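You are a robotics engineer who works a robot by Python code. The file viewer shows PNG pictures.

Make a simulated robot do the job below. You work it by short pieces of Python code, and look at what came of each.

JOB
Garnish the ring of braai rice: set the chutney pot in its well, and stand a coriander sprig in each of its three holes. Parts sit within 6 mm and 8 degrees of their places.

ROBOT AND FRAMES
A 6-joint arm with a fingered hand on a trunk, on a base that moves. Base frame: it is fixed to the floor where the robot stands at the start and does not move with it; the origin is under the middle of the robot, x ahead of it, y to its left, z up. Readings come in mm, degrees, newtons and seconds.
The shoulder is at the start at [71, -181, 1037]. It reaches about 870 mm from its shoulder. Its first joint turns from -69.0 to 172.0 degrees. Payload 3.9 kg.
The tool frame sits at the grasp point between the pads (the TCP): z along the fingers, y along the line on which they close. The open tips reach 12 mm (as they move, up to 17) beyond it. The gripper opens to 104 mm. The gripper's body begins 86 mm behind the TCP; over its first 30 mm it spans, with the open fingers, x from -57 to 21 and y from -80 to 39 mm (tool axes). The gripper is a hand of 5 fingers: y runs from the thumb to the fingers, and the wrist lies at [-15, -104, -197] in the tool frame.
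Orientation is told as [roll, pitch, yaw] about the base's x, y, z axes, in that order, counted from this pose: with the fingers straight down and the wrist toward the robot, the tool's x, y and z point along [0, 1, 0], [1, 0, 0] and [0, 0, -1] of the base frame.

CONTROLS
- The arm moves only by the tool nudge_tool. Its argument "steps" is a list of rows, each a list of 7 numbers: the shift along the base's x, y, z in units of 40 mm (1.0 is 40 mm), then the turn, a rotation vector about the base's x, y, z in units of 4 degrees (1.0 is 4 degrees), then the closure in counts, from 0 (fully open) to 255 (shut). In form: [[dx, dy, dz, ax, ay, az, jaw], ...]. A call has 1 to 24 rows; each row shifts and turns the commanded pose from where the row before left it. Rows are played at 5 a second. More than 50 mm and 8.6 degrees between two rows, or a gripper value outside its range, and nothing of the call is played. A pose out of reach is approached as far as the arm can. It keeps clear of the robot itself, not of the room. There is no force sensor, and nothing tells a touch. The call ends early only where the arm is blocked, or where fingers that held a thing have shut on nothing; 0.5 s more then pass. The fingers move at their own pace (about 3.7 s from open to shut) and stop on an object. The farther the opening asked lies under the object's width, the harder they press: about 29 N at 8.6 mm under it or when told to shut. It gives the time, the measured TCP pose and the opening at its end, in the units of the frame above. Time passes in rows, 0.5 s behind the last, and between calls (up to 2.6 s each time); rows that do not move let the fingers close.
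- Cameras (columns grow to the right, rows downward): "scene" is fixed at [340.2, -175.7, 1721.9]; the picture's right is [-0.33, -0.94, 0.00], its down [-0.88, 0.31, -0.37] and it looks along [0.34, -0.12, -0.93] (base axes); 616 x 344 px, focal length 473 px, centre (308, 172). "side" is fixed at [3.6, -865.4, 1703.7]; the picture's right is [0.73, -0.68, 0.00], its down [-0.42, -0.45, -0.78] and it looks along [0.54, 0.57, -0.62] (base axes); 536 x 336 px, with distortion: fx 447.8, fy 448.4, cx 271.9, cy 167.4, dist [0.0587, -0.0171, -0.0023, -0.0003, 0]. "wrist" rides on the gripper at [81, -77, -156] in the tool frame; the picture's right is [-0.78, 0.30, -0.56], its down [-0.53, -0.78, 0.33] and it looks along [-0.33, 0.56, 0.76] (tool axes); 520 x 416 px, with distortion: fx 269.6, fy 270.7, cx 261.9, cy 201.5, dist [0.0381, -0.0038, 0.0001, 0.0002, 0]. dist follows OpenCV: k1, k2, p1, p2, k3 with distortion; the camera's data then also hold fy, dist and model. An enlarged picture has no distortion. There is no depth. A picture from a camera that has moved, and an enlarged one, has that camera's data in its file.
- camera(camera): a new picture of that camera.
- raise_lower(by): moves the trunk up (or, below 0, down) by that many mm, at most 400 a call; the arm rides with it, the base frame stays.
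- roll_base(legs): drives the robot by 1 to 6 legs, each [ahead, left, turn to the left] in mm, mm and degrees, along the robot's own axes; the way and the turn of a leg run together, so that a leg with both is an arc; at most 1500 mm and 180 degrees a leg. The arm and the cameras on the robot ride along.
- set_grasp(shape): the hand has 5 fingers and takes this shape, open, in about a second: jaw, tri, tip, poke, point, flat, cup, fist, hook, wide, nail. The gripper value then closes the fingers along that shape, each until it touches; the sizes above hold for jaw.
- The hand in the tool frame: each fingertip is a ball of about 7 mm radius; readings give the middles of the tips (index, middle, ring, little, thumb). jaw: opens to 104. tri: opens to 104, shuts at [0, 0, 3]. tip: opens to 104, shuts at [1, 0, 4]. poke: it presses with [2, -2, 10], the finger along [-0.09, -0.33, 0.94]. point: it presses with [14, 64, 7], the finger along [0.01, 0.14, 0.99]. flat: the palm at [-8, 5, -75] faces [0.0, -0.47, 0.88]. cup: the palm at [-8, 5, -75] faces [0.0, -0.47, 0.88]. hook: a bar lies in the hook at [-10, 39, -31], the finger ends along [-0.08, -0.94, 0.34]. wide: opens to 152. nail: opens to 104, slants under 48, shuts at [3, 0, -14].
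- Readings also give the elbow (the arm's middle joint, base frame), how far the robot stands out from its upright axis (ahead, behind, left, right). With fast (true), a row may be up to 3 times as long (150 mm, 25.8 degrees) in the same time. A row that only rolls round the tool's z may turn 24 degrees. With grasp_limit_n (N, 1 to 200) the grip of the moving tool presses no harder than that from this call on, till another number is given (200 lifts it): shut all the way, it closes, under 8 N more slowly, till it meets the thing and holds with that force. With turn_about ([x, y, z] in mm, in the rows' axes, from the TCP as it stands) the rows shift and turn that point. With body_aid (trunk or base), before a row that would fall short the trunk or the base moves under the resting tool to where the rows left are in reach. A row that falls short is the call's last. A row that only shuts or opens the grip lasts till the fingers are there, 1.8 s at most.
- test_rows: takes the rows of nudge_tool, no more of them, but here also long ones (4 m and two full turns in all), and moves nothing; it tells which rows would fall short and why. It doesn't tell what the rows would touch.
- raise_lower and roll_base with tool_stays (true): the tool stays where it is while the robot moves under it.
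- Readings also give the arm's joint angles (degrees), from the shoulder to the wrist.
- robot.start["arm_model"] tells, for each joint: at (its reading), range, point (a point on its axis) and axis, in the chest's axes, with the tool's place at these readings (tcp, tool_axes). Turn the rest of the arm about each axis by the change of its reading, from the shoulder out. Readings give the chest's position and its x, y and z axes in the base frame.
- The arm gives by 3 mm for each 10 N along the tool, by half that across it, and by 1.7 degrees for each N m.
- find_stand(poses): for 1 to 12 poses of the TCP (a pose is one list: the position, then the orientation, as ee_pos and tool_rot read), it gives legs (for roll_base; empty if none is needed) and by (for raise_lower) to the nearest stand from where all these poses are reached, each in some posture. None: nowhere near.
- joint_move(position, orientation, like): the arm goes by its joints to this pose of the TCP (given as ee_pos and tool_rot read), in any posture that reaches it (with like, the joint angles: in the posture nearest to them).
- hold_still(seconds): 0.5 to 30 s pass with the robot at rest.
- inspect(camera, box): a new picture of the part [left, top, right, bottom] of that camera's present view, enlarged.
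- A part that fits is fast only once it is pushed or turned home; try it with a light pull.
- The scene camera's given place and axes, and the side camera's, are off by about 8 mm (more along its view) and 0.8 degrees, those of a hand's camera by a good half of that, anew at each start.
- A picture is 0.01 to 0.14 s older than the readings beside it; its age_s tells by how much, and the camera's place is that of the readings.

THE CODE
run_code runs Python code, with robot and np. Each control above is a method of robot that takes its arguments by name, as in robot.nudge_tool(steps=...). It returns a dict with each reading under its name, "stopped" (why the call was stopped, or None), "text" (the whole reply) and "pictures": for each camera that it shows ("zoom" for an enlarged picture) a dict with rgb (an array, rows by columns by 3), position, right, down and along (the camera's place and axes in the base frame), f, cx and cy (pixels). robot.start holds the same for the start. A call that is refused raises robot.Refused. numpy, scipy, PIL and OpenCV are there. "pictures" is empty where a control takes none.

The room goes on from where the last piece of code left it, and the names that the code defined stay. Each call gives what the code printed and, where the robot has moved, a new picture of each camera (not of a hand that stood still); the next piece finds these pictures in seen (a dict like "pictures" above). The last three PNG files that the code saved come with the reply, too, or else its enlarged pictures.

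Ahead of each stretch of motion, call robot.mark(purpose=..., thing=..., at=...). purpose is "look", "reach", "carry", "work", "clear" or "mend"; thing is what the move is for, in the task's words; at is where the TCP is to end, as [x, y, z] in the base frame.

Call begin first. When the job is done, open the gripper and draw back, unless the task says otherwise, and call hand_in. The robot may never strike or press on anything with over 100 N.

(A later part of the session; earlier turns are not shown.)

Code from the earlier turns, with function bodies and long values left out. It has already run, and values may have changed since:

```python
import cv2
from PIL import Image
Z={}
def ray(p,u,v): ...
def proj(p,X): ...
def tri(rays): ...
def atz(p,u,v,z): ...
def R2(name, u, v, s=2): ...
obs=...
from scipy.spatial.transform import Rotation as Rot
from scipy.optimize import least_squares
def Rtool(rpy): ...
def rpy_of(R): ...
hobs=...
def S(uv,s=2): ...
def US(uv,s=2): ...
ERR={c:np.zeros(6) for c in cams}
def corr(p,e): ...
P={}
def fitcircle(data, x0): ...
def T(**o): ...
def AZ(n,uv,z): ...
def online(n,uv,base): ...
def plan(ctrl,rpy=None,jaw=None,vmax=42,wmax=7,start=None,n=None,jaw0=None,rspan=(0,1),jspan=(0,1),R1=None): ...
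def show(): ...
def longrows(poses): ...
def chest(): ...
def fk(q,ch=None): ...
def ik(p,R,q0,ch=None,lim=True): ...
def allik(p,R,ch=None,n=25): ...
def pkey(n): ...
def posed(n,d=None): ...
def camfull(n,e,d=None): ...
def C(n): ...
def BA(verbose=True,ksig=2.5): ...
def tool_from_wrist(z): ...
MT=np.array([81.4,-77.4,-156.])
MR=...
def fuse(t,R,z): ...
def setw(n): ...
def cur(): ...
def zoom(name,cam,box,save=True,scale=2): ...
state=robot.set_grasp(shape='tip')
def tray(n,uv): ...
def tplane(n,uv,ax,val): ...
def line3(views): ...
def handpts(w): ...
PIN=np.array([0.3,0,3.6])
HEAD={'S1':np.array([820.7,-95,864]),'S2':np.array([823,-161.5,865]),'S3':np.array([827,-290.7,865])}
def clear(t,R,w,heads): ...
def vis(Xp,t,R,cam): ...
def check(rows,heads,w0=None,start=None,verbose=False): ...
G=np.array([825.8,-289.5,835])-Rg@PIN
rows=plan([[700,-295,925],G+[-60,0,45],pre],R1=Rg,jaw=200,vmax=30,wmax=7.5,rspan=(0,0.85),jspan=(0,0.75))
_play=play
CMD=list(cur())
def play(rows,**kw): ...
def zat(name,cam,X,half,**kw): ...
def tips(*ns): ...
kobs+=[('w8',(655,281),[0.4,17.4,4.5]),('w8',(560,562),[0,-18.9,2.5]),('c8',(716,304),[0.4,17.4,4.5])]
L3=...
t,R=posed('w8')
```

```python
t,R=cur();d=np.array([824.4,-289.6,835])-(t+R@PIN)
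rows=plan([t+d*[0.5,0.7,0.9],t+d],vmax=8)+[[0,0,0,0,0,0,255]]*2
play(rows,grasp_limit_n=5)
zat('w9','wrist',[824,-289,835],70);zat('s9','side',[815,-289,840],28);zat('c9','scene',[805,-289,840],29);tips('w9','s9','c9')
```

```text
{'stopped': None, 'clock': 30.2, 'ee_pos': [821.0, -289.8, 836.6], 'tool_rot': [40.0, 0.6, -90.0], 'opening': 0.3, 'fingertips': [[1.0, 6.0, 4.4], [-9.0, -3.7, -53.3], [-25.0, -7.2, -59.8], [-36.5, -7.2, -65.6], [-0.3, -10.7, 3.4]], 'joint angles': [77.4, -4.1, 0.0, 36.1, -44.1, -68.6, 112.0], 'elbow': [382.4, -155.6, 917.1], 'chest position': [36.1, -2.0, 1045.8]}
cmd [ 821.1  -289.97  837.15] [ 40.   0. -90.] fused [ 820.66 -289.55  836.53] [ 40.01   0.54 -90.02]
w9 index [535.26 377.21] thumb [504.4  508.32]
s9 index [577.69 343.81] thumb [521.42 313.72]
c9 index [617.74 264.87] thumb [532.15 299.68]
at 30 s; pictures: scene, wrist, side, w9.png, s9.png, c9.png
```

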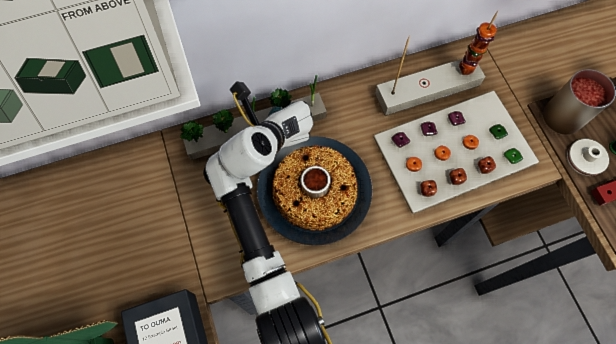

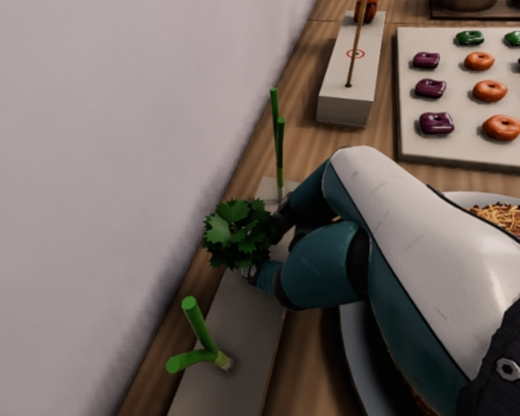

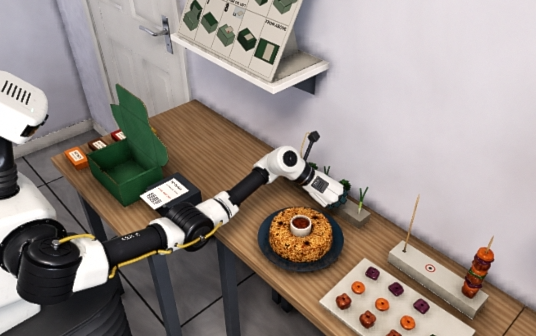

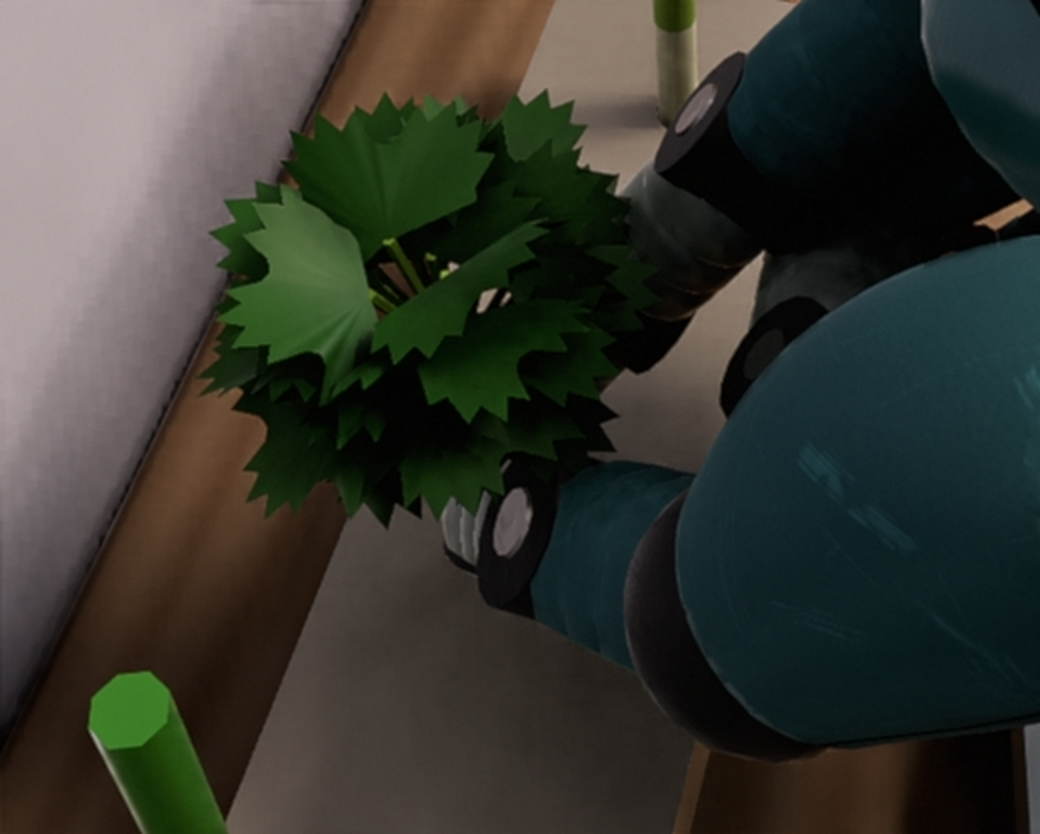

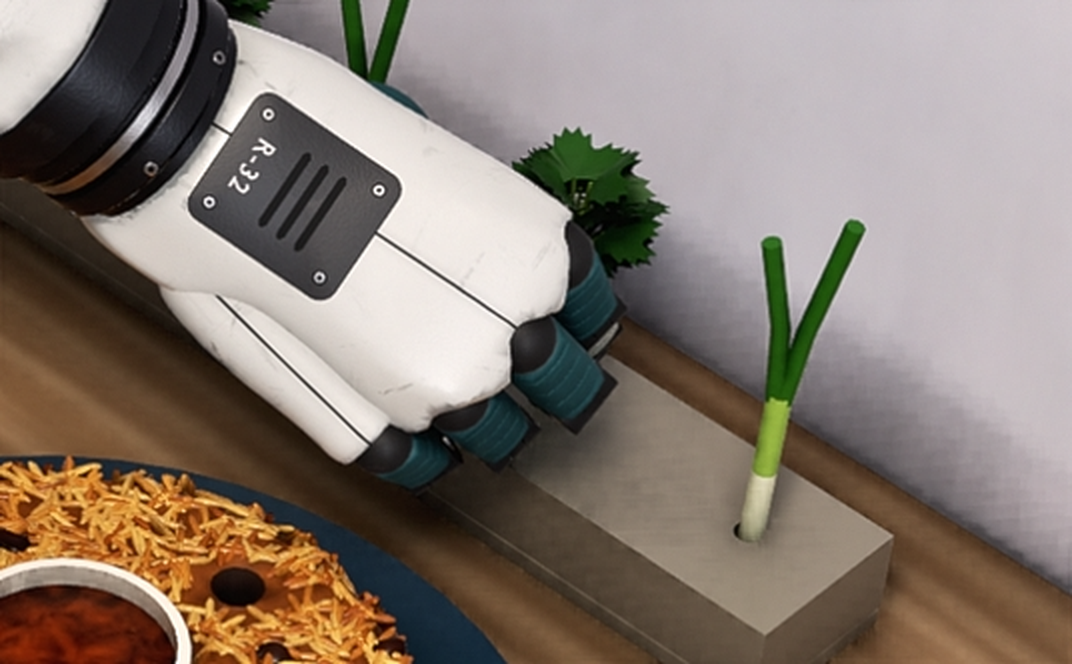

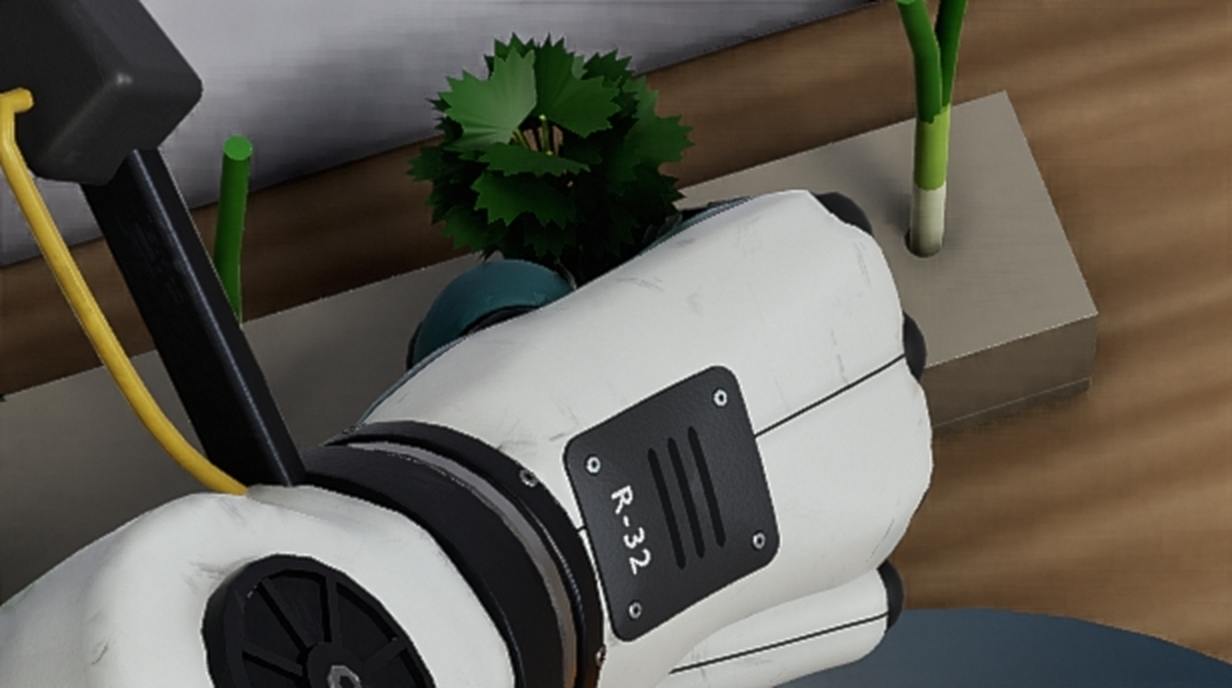

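```python
print('leaf bases',T(w9=(389,242),c9=(544,119)),T(w9=(372,294),c9=(517,131)))
robot.mark(purpose='carry',thing='coriander sprig',at=[698,-298,860])
t,R=cur()
rows=plan([t+[0,0,25],t+[0,1.5,56]],vmax=9)
play(rows)
X=cur()[0]
zat('w10','wrist',X,70);zat('s10','side',X-[0,0,15],28);zat('c10','scene',X-[0,0,15],29);tips('w10','s10','c10')
```

```text
leaf bases (array([ 832.76, -286.79,  875.17]), [np.float64(0.22023999397487065), np.float64(0.2202399939746891)]) (array([ 832.98, -281.82,  873.47]), [np.float64(0.2937031634169027), np.float64(0.29370316341698965)])
clock: 32.2
ee_pos: [822.0, -287.8, 889.9]
tool_rot: [39.9, 0.6, -89.9]
opening: 0.1
shape: tip
fingertips: [[1.0, 4.2, 4.2], [-8.8, -4.3, -47.7], [-24.4, -7.7, -55.9], [-36.5, -8.2, -63.4], [0.3, -7.4, 3.4]]
joint angles: [81.8, -4.4, 0.0, 37.7, -42.7, -73.3, 108.0]
elbow: [389.3, -158.9, 944.9]
joints allow a turn about the tool's z of: [20.0, -160.0]
trunk travel left (down, up): [-156.0, 301.0]
robot x, y, heading: [0.7, 0.5, 0.0]
stands out: [836.0, 284.0, 284.0, 331.0]
chest position: [36.5, -2.0, 1045.8]
chest axes: [[0.9714, 0.0004, -0.2376], [0.0, 1.0, 0.0019], [0.2376, -0.0018, 0.9714]]
stopped in row 9: the held thing left the tool; the commanded pose is now the measured one
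{'stopped': 'stopped in row 9: the held thing left the tool; the commanded pose is now the measured one', 'clock': 32.2, 'ee_pos': [822.0, -287.8, 889.9], 'tool_rot': [39.9, 0.6, -89.9], 'opening': 0.1, 'fingertips': [[1.0, 4.2, 4.2], [-8.8, -4.3, -47.7], [-24.4, -7.7, -55.9], [-36.5, -8.2, -63.4], [0.3, -7.4, 3.4]], 'joint angles': [81.8, -4.4, 0.0, 37.7, -42.7, -73.3, 108.0], 'elbow': [389.3, -158.9, 944.9], 'chest position': [36.5, -2.0, 1045.8]}
cmd [ 821.1  -288.47  893.15] [ 40.   0. -90.] fused [ 821.21 -287.81  890.18] [ 39.84   0.53 -90.03]
w10 index [501.98 389.99] thumb [479.72 479.7 ]
s10 index [565.8  299.17] thumb [525.9  277.67]
c10 index [631.18 278.74] thumb [568.34 302.79]
at 32 s; pictures: scene, wrist, side, w10.png, s10.png, c10.png
```

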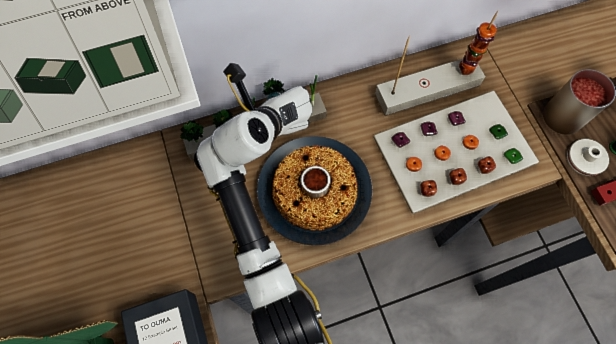

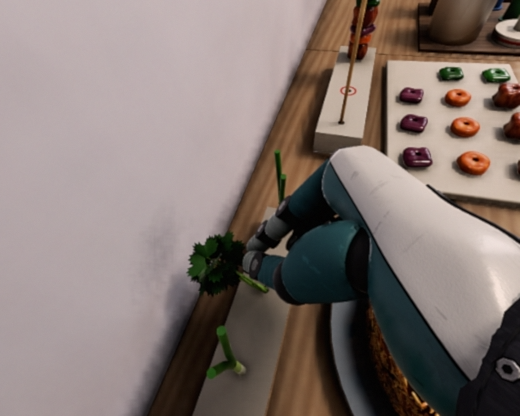

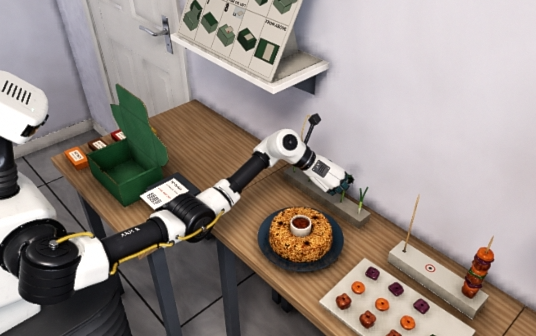

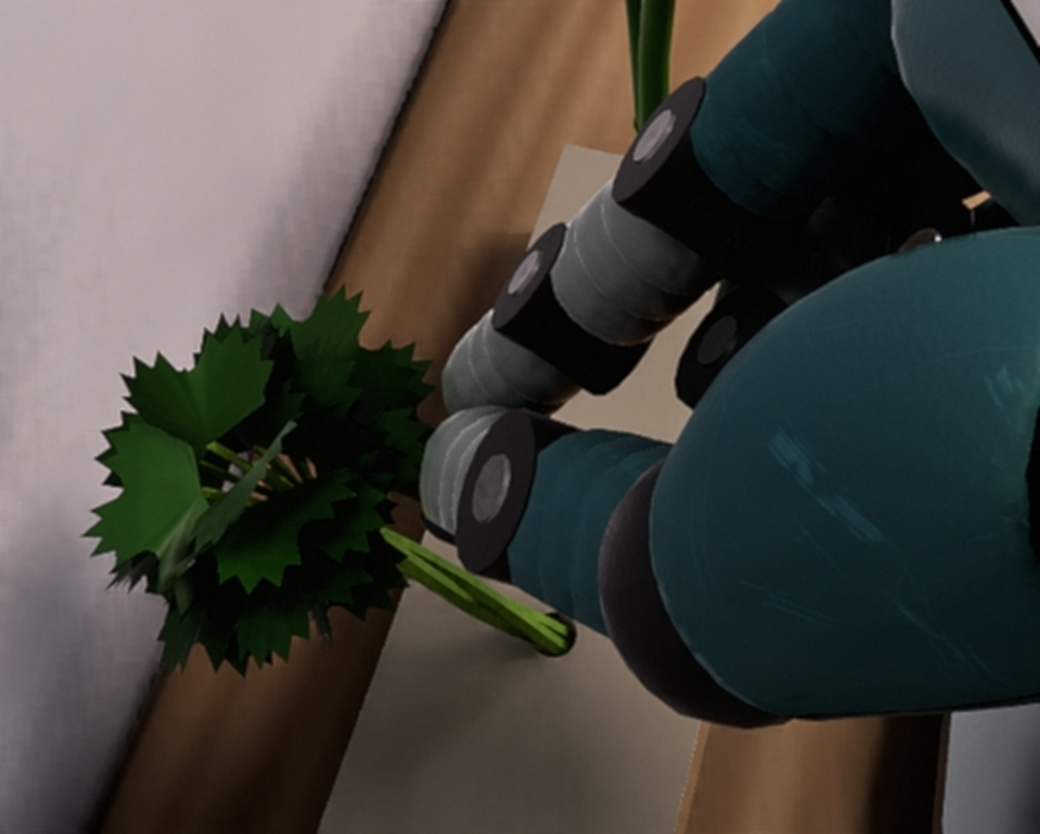

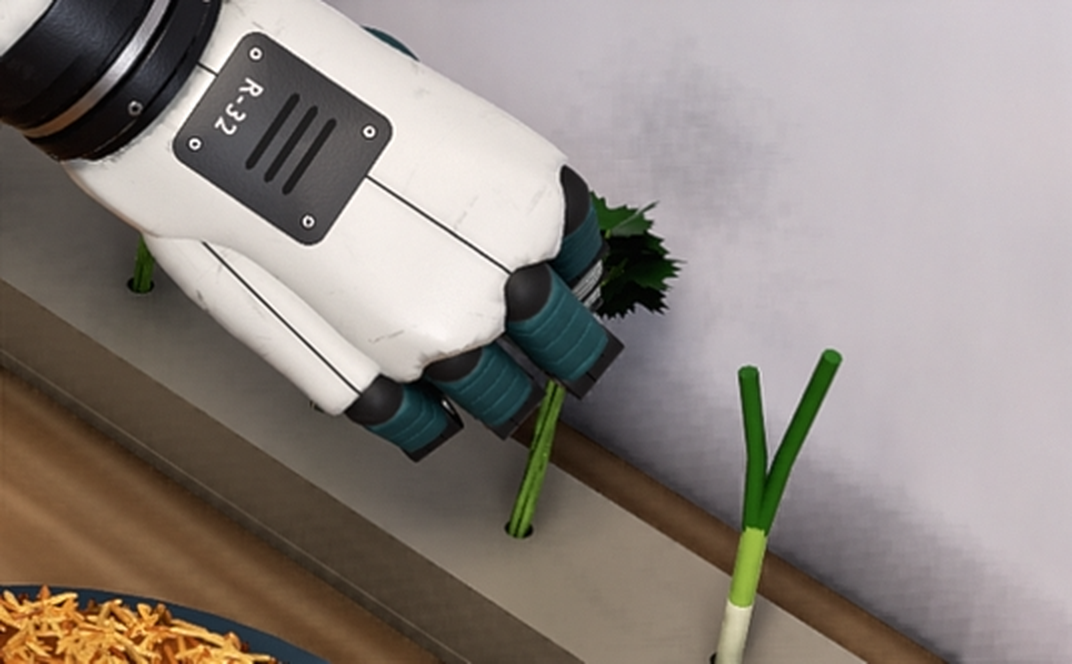

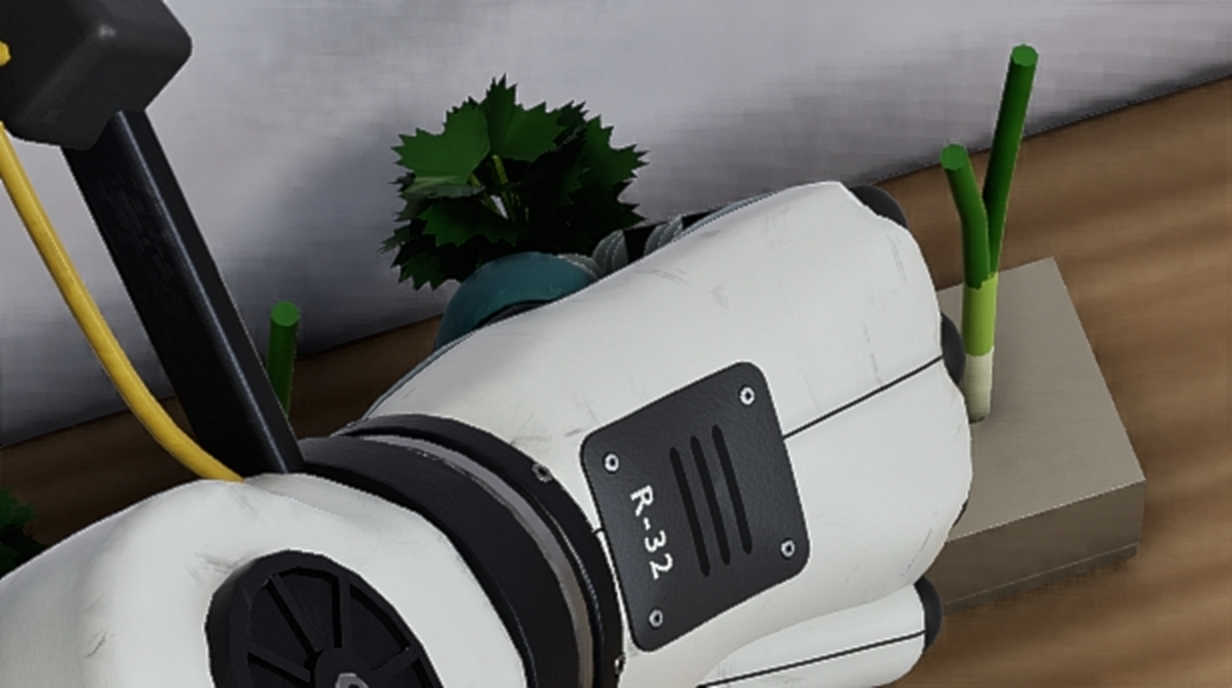

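```python
CMD=list(cur())
def gimg(n):
    a=Z[n]['rgb'].astype(float)/255
    return (np.clip(a[...,1],0,1)**0.6*255).astype('uint8')
def headmotion(pairs,cA,cB,rad=15):
    data=[]
    for a,b in pairs:
        ca,cb=C(a),C(b);ua=proj(ca,cA)[0];ub=proj(cb,cB)[0]
        sa=ca['f']/((cA-ca['position'])@ca['along']);sb=cb['f']/((cB-cb['position'])@cb['along']);k=sb/sa
        M=np.array([[k,0,ub[0]-k*ua[0]],[0,k,ub[1]-k*ua[1]]])
        A=gimg(a);B=cv2.warpAffine(gimg(b),M,A.shape[::-1],flags=cv2.WARP_INVERSE_MAP|cv2.INTER_LINEAR)
        gm=lambda n:((Z[n]['rgb'][...,1].astype(int)>1.25*Z[n]['rgb'][...,0]+3)&(Z[n]['rgb'][...,1].astype(int)>1.25*Z[n]['rgb'][...,2]+3)).astype('uint8')
        m=np.zeros_like(A);cv2.circle(m,tuple(int(x) for x in ua),int(24*sa),1,-1)
        m&=cv2.dilate(gm(a),np.ones((3,3)))&cv2.dilate(cv2.warpAffine(gm(b),M,A.shape[::-1],flags=cv2.WARP_INVERSE_MAP),np.ones((5,5)))
        p=cv2.goodFeaturesToTrack(A,80,0.01,4,mask=m)
        q,st,_=cv2.calcOpticalFlowPyrLK(A,B,p,None,winSize=(15,15),maxLevel=2);p2,st2,_=cv2.calcOpticalFlowPyrLK(B,A,q,None,winSize=(15,15),maxLevel=2)
        ok=(st[:,0]==1)&(np.linalg.norm(p2-p,axis=2)[:,0]<0.5);Xs=[]
        for u in p[ok,0]:
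            o,d=ray(ca,*u);s=(cA-o)@d;h=np.linalg.norm(o+s*d-cA);Xs.append(o+(s-0.6*np.sqrt(max(20**2-h*h,0)))*d)
        data.append((cb,np.array(Xs),q[ok,0]*k+M[:,2],sb))
    def res(x): return np.concatenate([((proj(c,Rot.from_rotvec(np.radians(x[3:])).apply(X-cA)+cA+x[:3])-U)/s).ravel() for c,X,U,s in data])
    s=least_squares(res,np.r_[cB-cA,0,0,0],loss='cauchy',f_scale=0.3);return s.x,np.median(abs(s.fun)),[len(d[1]) for d in data]
cA=np.array([826.8,-290.4,864])
print(headmotion([('w8','w9'),('c8','c9'),('s8','s9')],cA,cA+[3,5,1]))
print('leaf bases now',T(w10=(210,446),c10=(495,156)),T(w10=(203,491),c10=(471,176)))
print('head now',T(w10=(268,482),c10=(516,195),s10=(595,255)))
Ln=line3({'w10':((556,638),(392,540)),'s10':((518,532),(555,385))});print(Ln(812),Ln(840),Ln(880))
zat('w11','wrist',X,70);zat('s11','side',X-[0,0,15],28)
```

```text
(array([ 3.29,  4.33,  2.41, -3.94,  4.88,  3.09]), np.float64(0.2609731685168588), [58, 55, 22])
leaf bases now (array([ 858.14, -277.99,  882.84]), [np.float64(0.3250957827703684), np.float64(0.3250957827705355)]) (array([ 857.63, -273.27,  879.96]), [np.float64(0.1852489226703258), np.float64(0.18524892267053125)])
head now (array([ 852.53, -278.82,  877.18]), [np.float64(1.7996683530286641), np.float64(1.2292396852974954), np.float64(0.6790046853334984)])
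[ 822.92 -288.24  812.  ] [ 834.61 -284.15  840.  ] [ 851.31 -278.31  880.  ]
at 32 s; pictures: w11.png, s11.png
```

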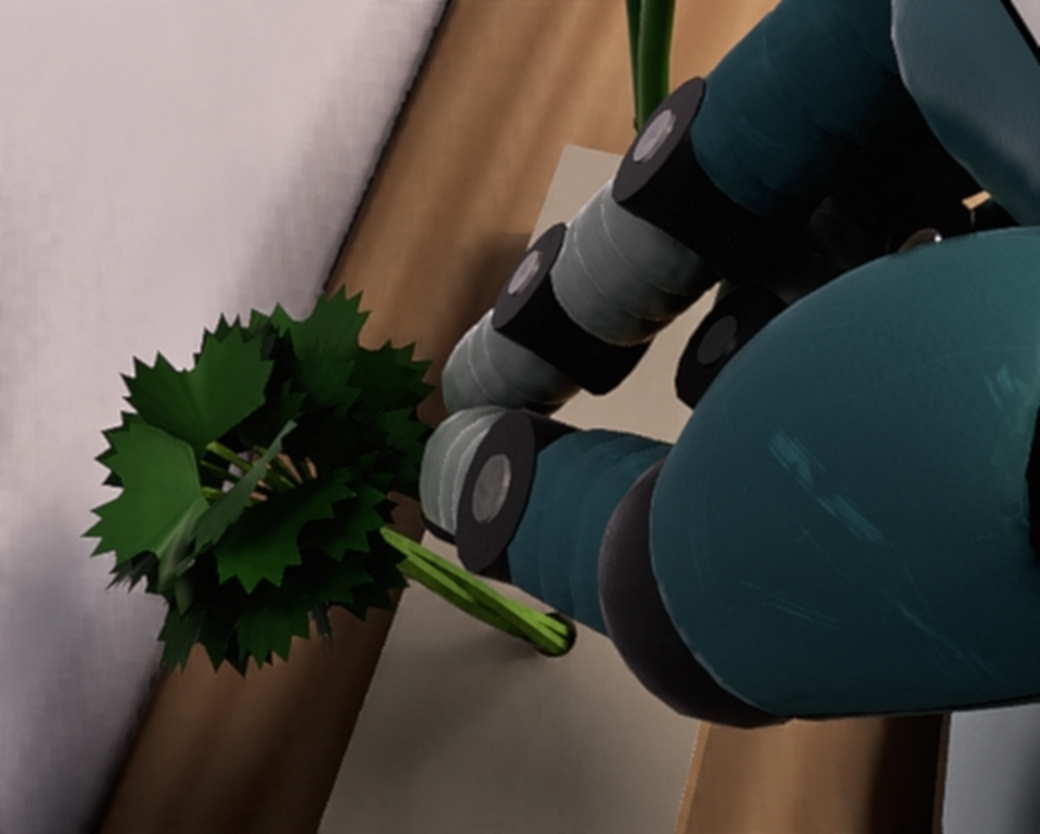

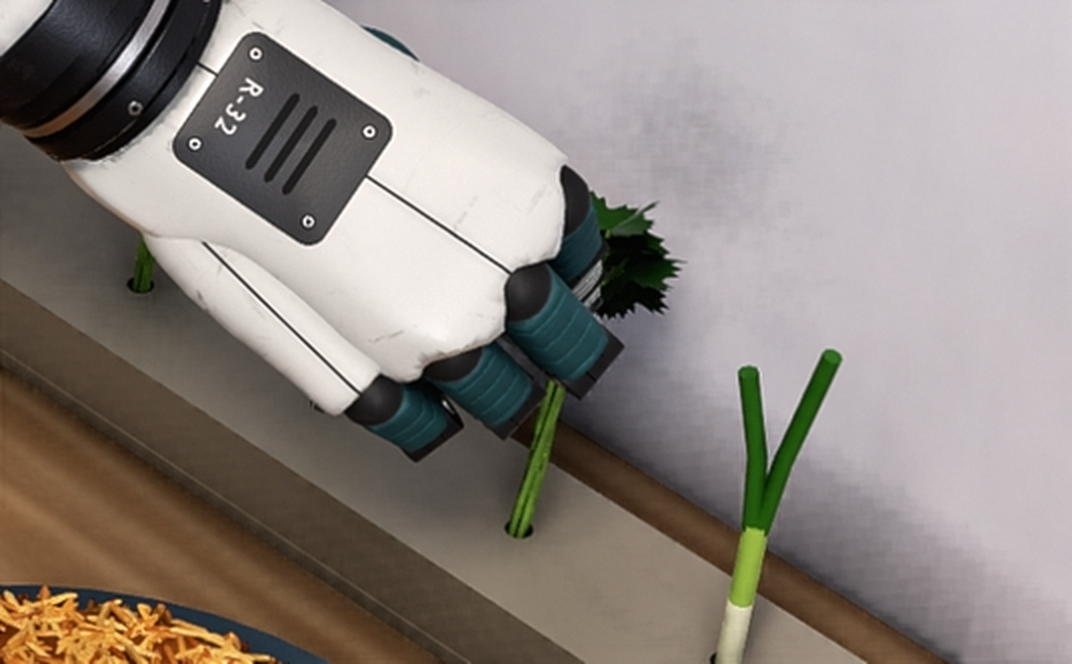

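```python
def warp(a,b):
    A,B=Z[a],Z[b];k=B['f']/A['f'];M=np.array([[k,0,B['cx']-k*A['cx']],[0,k,B['cy']-k*A['cy']]])
    return cv2.warpAffine(B['rgb'],M,A['rgb'].shape[1::-1],flags=cv2.WARP_INVERSE_MAP|cv2.INTER_CUBIC)
A=Z['w3']['rgb'];B=warp('w3','w4')
ea=cv2.Canny(cv2.GaussianBlur(A[...,1],(3,3),0),20,50);eb=cv2.Canny(cv2.GaussianBlur(B[...,1],(3,3),0),20,50)
Image.fromarray(np.dstack([ea,eb,eb])).resize((1040,834),Image.NEAREST).save('cmp.png')
def gam(n,g=0.55,name=None):
    im=Image.fromarray((np.clip((Z[n]['rgb']/255.)**g,0,1)*255).astype('uint8'));im.resize((im.width*2,im.height*2),Image.LANCZOS).save((name or n)+'.png')
zat('w12','wrist',X,30,save=False);gam('w12');gam('w9',0.45,'w9g');tips('w12')
```

```text
w12 index [477.85 349.17] thumb [426.06 557.84]
at 32 s; pictures: cmp.png, w12.png, w9g.png
```

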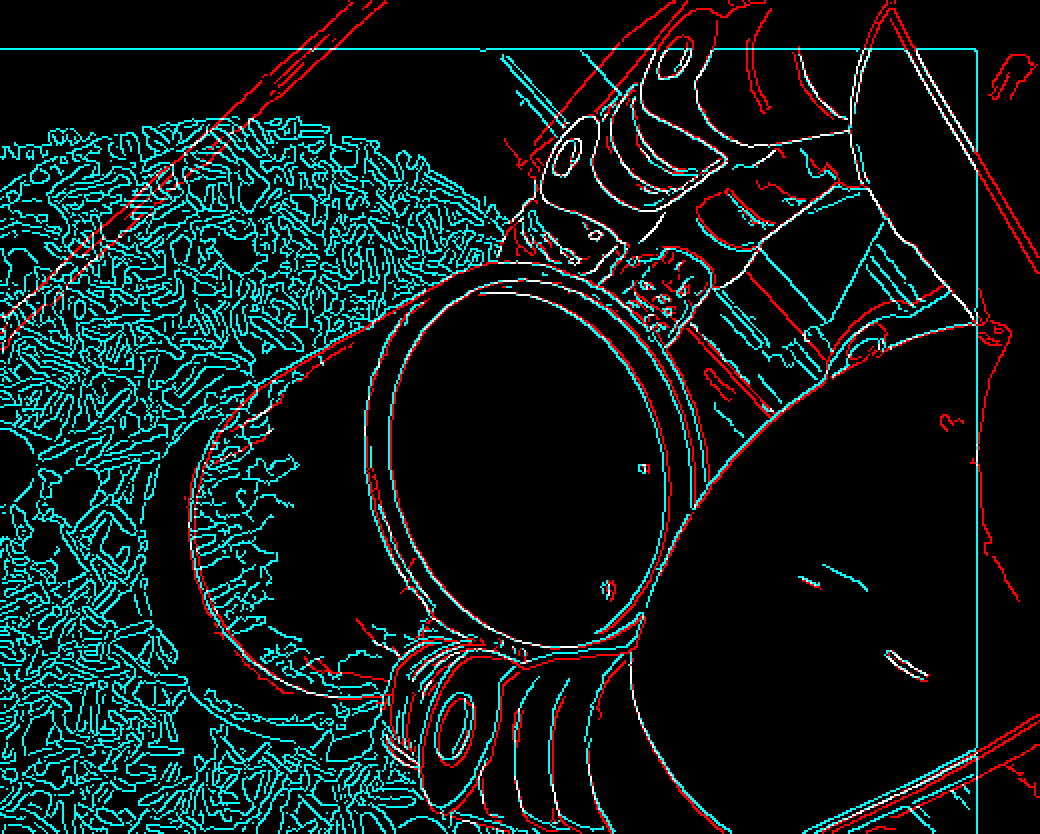

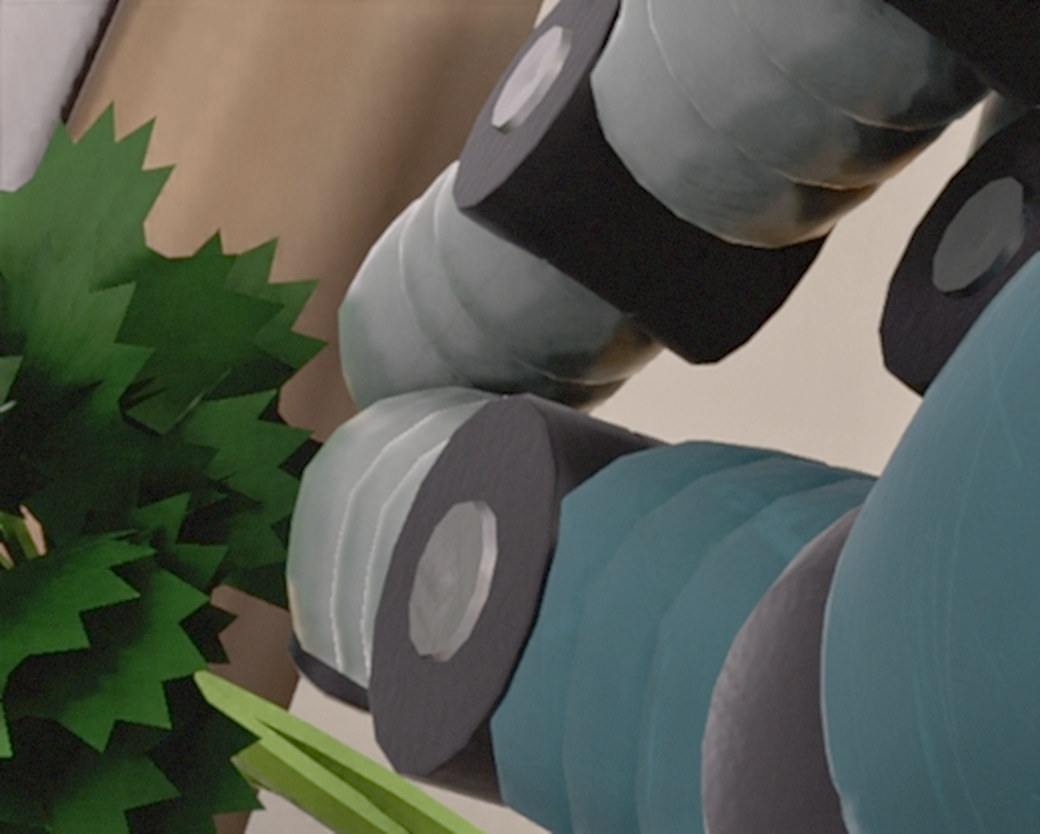

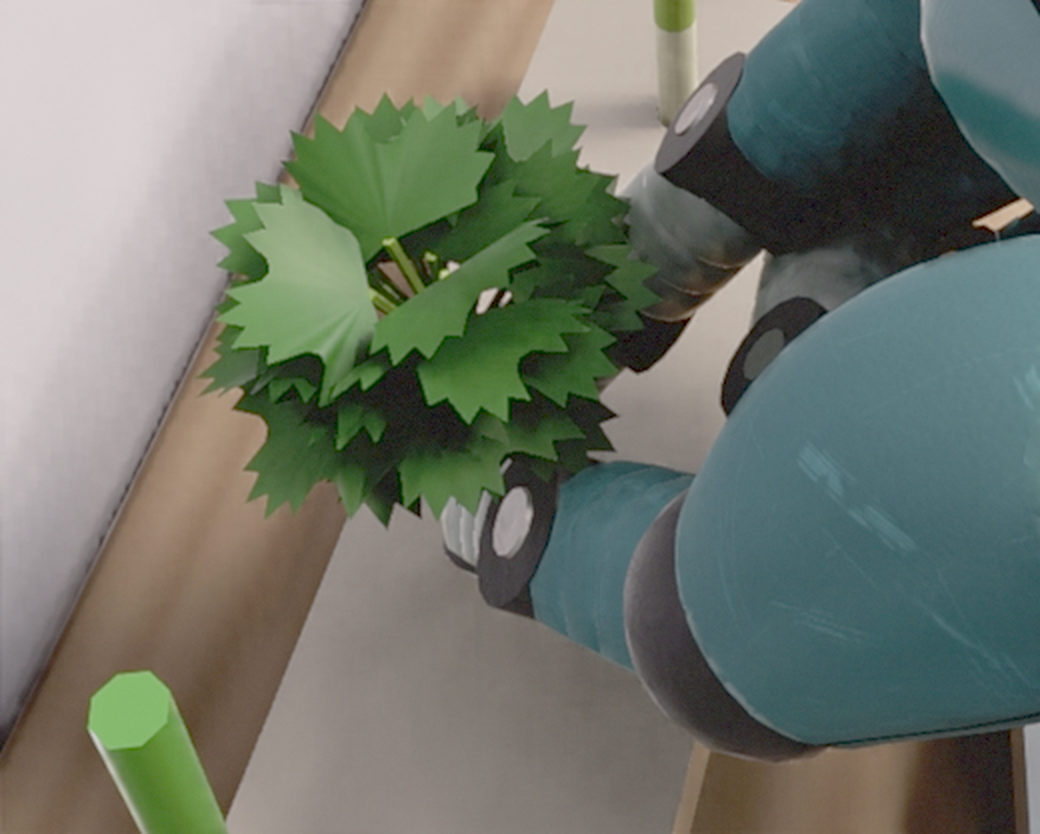

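```python
PIN=np.array([0.5,-1.3,3.8])
HEAD['S3']=np.array([851.5,-278.8,877.5])
Rg=Rtool([31,0,-73]);pin=Ln(841);G=pin-Rg@PIN;print(pin,G)
t,R=cur()
rows=plan([t+[-12,-2,-12],G+[-22,-7,4],G],R1=Rg,jaw=212,vmax=11,wmax=5,jspan=(0,0.3),rspan=(0,0.8))
wv=check(rows,HEAD,w0=4,verbose=True);r=robot.test_rows(steps=rows);print(r['text'])
if 'would fall short' not in r['text'] and min(wv.values())>=0:
    robot.mark(purpose='mend',thing='coriander sprig',at=[float(x) for x in G])
    play(rows,grasp_limit_n=1.5)
    X=cur()[0]
    zat('w13','wrist',X,60,save=False);gam('w13',0.7);zat('s13','side',X,28);zat('c13','scene',X,29);tips('w13','s13','c13')
```

```text
[ 835.03 -284.01  841.  ] [ 833.13 -285.95  844.  ]
[ 819.96 -288.03  888.81] [ 39.   0. -89.] 4 [ 81.  -4.  38. -42. -73. 107.] {'S3': 4}
[ 817.25 -288.62  884.68] [ 39.   0. -88.] 7 [ 80.  -4.  41. -40. -73. 104.] {'S3': 6}
[ 814.6  -289.48  877.12] [ 37.   0. -85.] 12 [ 79.  -3.  43. -38. -73.  99.] {'S3': 10}
[ 813.95 -290.14  867.86] [ 35.  -0. -81.] 18 [ 78.  -2.  44. -36. -72.  95.] {'S3': 14, 'O2': 13}
[ 815.88 -290.21  858.76] [ 33.  -0. -78.] 18 [ 78.  -2.  43. -33. -71.  91.] {'O2': 12}
[ 820.63 -289.4   850.84] [ 32.  -0. -74.] 18 [ 79.  -1.  40. -31. -69.  88.] {'O2': 12}
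[ 826.89 -287.82  846.05] [ 31.  -0. -73.] 18 [ 81.  -1.  36. -31. -67.  87.] {'O2': 13}
[ 831.38 -286.5   844.38] [ 31.  -0. -73.] 18 [ 82.  -1.  33. -31. -65.  89.] {'S3': 13}
[ 833.13 -285.95  844.  ] [ 31.  -0. -73.] 18 [ 83.  -1.  31. -31. -65.  89.] {'S3': 12}
9 rows {'pot': 70, 'ring': 38, 'rack': 22, 'wall': 43, 'S1': 131, 'S2': 69, 'S3': 4, 'O1': 21, 'O2': 12} q [ 78.  -4.  31. -42. -73.  87.   0.] [ 83.  -1.  44. -31. -65. 107.   0.]
every row is in reach
fingertips at the last pose, as now bent (base frame): [[838.0, -289.0, 842.0], [801.0, -292.0, 881.0], [782.0, -295.0, 880.0], [769.0, -298.0, 879.0], [832.0, -279.0, 842.0]]
{'stopped': None, 'clock': 34.9, 'ee_pos': [834.6, -287.4, 843.4], 'tool_rot': [31.1, 0.1, -72.9], 'opening': 17.2, 'fingertips': [[-0.1, 15.0, 3.5], [-7.3, -4.7, -46.8], [-24.4, -7.7, -55.9], [-35.6, -8.2, -61.9], [0.7, -16.7, 2.9]], 'joint angles': [82.9, -1.4, 0.0, 31.8, -31.3, -65.2, 88.8], 'elbow': [389.4, -172.9, 947.9], 'chest position': [36.6, -2.1, 1045.8]}
cmd [ 833.13 -285.95  844.  ] [ 31.  -0. -73.] fused [ 833.88 -287.67  843.8 ] [ 31.09   0.13 -72.95]
w13 index [545.48 298.53] thumb [445.53 574.21]
s13 index [592.67 353.02] thumb [474.87 307.13]
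c13 index [678.99 305.62] thumb [532.77 393.99]
at 35 s; pictures: scene, wrist, side, w13.png, s13.png, c13.png
```

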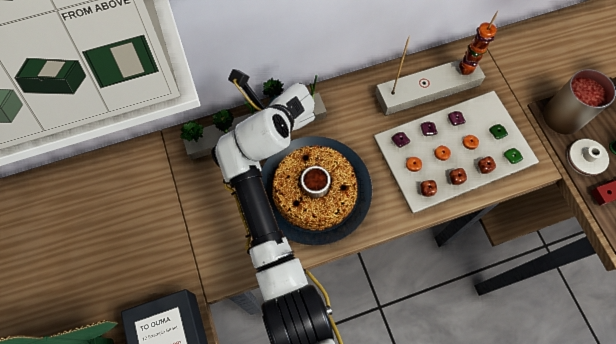

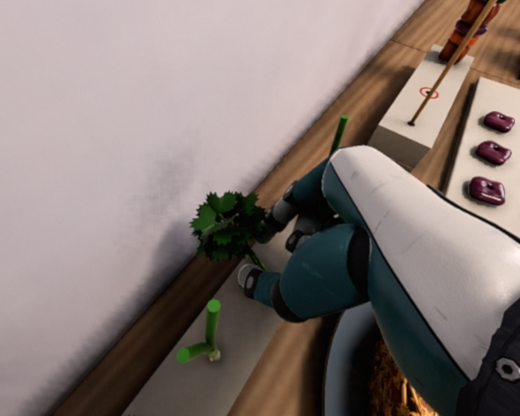

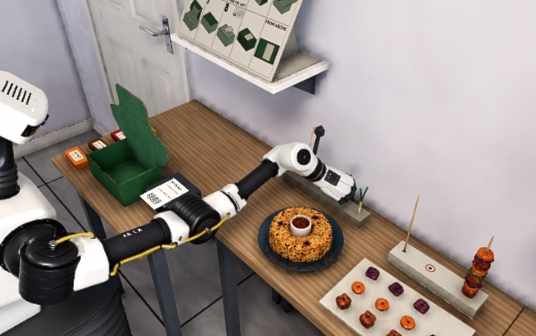

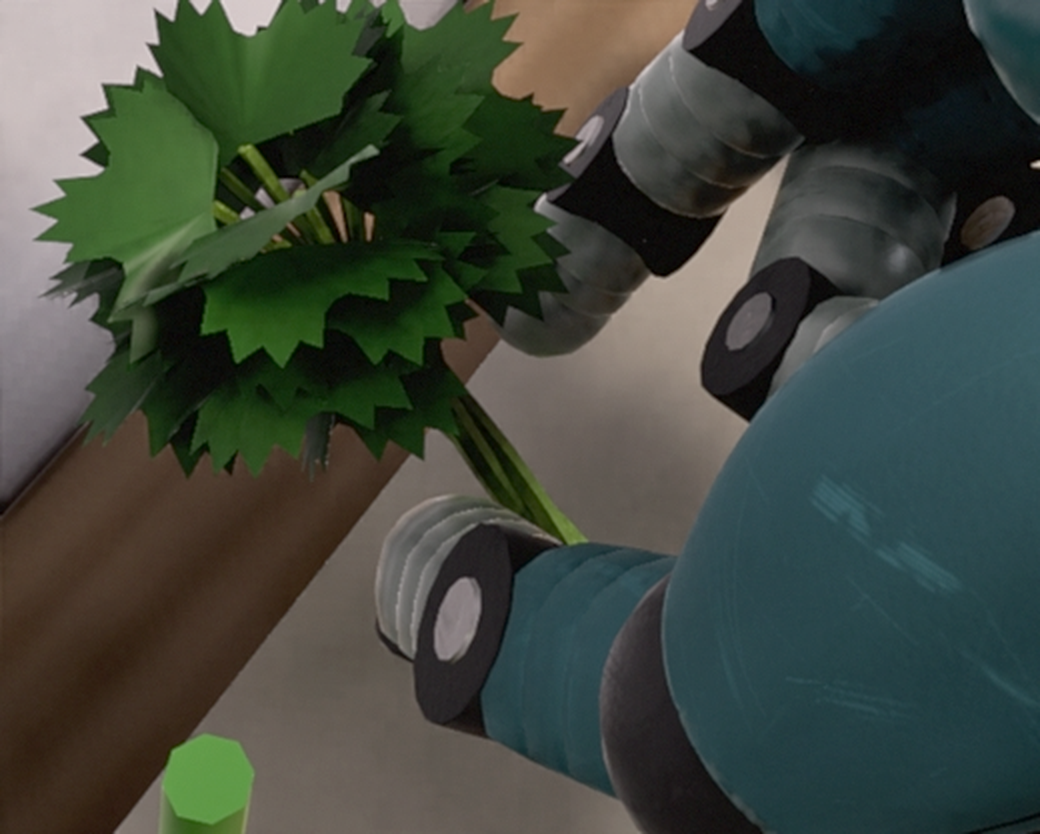

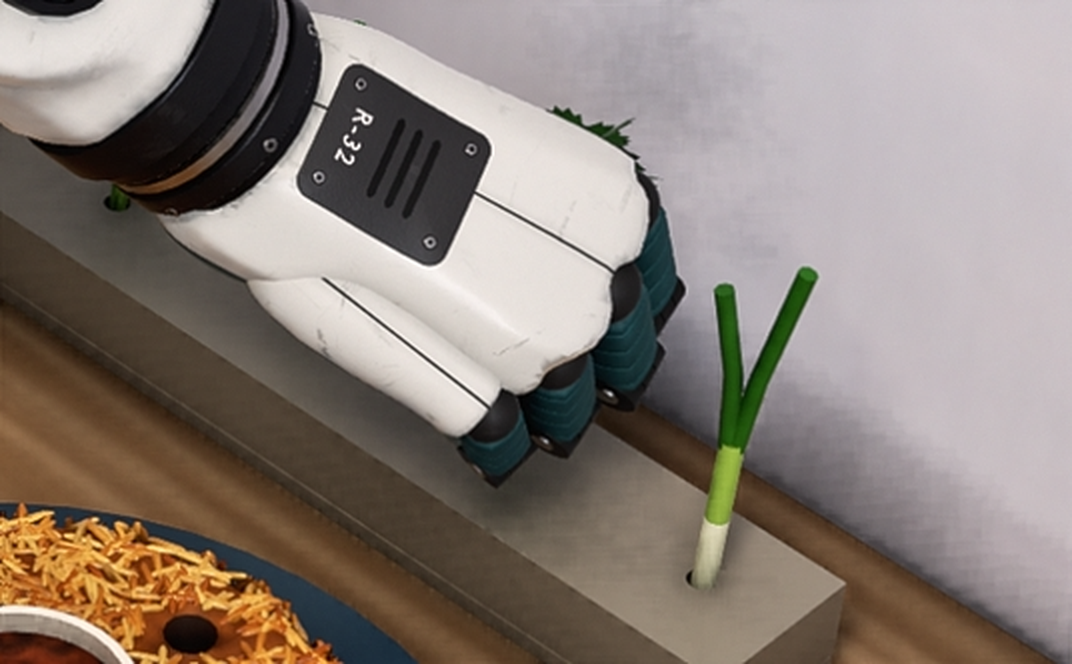

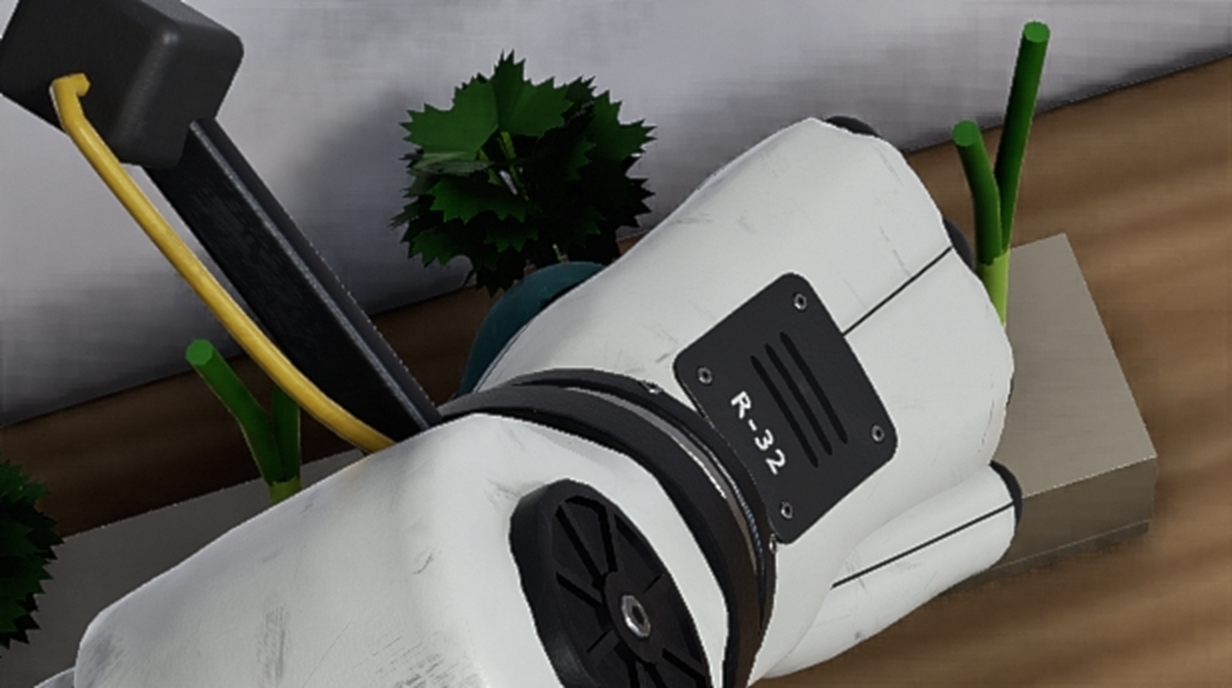

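```python
def addscr(n,pts):
    for k,uv in zip(('scr1','scr2','scr3','scr4'),pts):
        if uv: hobs[k][n]=uv
addscr('s9',[(378,190),(319,277),(209,202),(268,114)]);addscr('c9',[(721,398),(759,540),(636,610),(593,465)])
addscr('s10',[(370,131),(308,222),(195,144),(255,53)]);addscr('c10',[(747,395),(788,548),(657,618),(611,462)])
addscr('s13',[(471,149),(430,242),(319,177),(360,84)]);addscr('c13',[(800,301),(878,433),(787,510),(705,375)])
obs['S3']['w10']=(552,633);obs['rk3']['w10']=(567,144);obs['o1b']['w13']=(207,778)
BA(False);print(ERR,P['H1'],P['H2'],P['H3'],P['S3'])
Ln=line3({'w10':((556,638),(392,540)),'s10':((518,532),(555,385)),'w13':((561,537),(452,405))})
def rel(n,A,B):
    t,R=posed(n);a=R.T@(A-t);d=R.T@(B-A);d/=np.linalg.norm(d);v=a-PIN;v-=(v@d)*d
    f=np.cross(d,[0,1,0]);f/=np.linalg.norm(f);f*=np.sign(f[0]+f[2])
    print('stem dir in tool',d,'ahead of pinch',round(v@f,2),'tool y',round(v[1],2),'base offset',R@v);return R@v
print(Ln(812),Ln(841),Ln(877),posed('w13')[0])
dv=rel('w13',Ln(820),Ln(860));t,R=posed('w13');print(US(proj(C('w13'),[Ln(830),Ln(841),t+R@PIN])))
print(T(w13=(246,150),c13=(506,135)),T(w13=(216,208),c13=(482,155)))
t,R=posed('w9');print('first pinch',t+R@PIN)
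```

```text
{'scene': array([-3.31,  2.25,  4.2 ,  0.1 ,  0.09,  0.11]), 'side': array([-0.35, -4.41, -5.77,  0.18, -0.08, -0.06]), 'wrist': array([ 0.51, -0.09,  3.03, -0.03,  0.23,  0.08])} [ 700.33 -295.77  833.19] [ 615.01 -246.14  833.16] [ 614.7  -344.95  833.1 ] [ 822.84 -288.53  811.21]
[ 823.19 -288.35  812.  ] [ 836.   -283.73  841.  ] [ 851.9 -278.   877. ] [ 833.72 -286.91  843.85]
stem dir in tool [ 0.83 -0.02 -0.56] ahead of pinch 0.59 tool y -1.06 base offset [ 0.19  1.16 -0.27]
[[526.33 492.98]
 [484.27 438.73]
 [494.32 432.03]]
(array([ 859.28, -278.31,  880.44]), [np.float64(0.1300063276438801), np.float64(0.13000632764418701)]) (array([ 858.85, -273.61,  877.39]), [np.float64(0.2592147415330377), np.float64(0.25921474153309665)])
first pinch [ 823.65 -288.34  834.11]
at 35 s; pictures: none, as the robot has not moved
```

```python
play([[0.4/40,1.0/40,-0.4/40,0,0,0,222],[0,0,0,0,0,0,255]],grasp_limit_n=1.5)
print(state['text'])
zat('w14','wrist',X,60,save=False);gam('w14',0.7);zat('c14','scene',X,29);tips('w14','c14')
```

```text
{'stopped': None, 'clock': 36.3, 'ee_pos': [833.2, -286.9, 843.1], 'tool_rot': [31.1, 0.1, -72.9], 'opening': 2.0, 'fingertips': [[1.0, 8.1, 4.2], [-9.4, -3.6, -48.9], [-25.3, -7.7, -57.0], [-36.5, -7.9, -63.4], [0.3, -8.8, 3.1]], 'joint angles': [82.9, -1.5, 0.0, 31.7, -31.4, -65.1, 88.9], 'elbow': [392.7, -175.3, 948.9], 'chest position': [36.6, -2.1, 1045.8]}
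cmd [ 833.53 -284.95  843.6 ] [ 31.  -0. -73.] fused [ 833.47 -286.57  843.3 ] [ 31.06   0.12 -72.89]
clock: 36.3
ee_pos: [833.2, -286.9, 843.1]
tool_rot: [31.1, 0.1, -72.9]
opening: 2.0
shape: tip
fingertips: [[1.0, 8.1, 4.2], [-9.4, -3.6, -48.9], [-25.3, -7.7, -57.0], [-36.5, -7.9, -63.4], [0.3, -8.8, 3.1]]
joint angles: [82.9, -1.5, 0.0, 31.7, -31.4, -65.1, 88.9]
elbow: [392.7, -175.3, 948.9]
joints allow a turn about the tool's z of: [10.0, -110.0]
trunk travel left (down, up): [-156.0, 301.0]
robot x, y, heading: [0.7, 0.5, 0.0]
stands out: [849.0, 284.0, 284.0, 345.0]
chest position: [36.6, -2.1, 1045.8]
chest axes: [[0.9713, 0.0005, -0.2377], [0.0, 1.0, 0.002], [0.2377, -0.0019, 0.9713]]
w14 index [509.83 363.43] thumb [469.62 513.51]
c14 index [637.65 324.35] thumb [564.19 376.68]
at 36 s; pictures: scene, wrist, side, w14.png, c14.png
```

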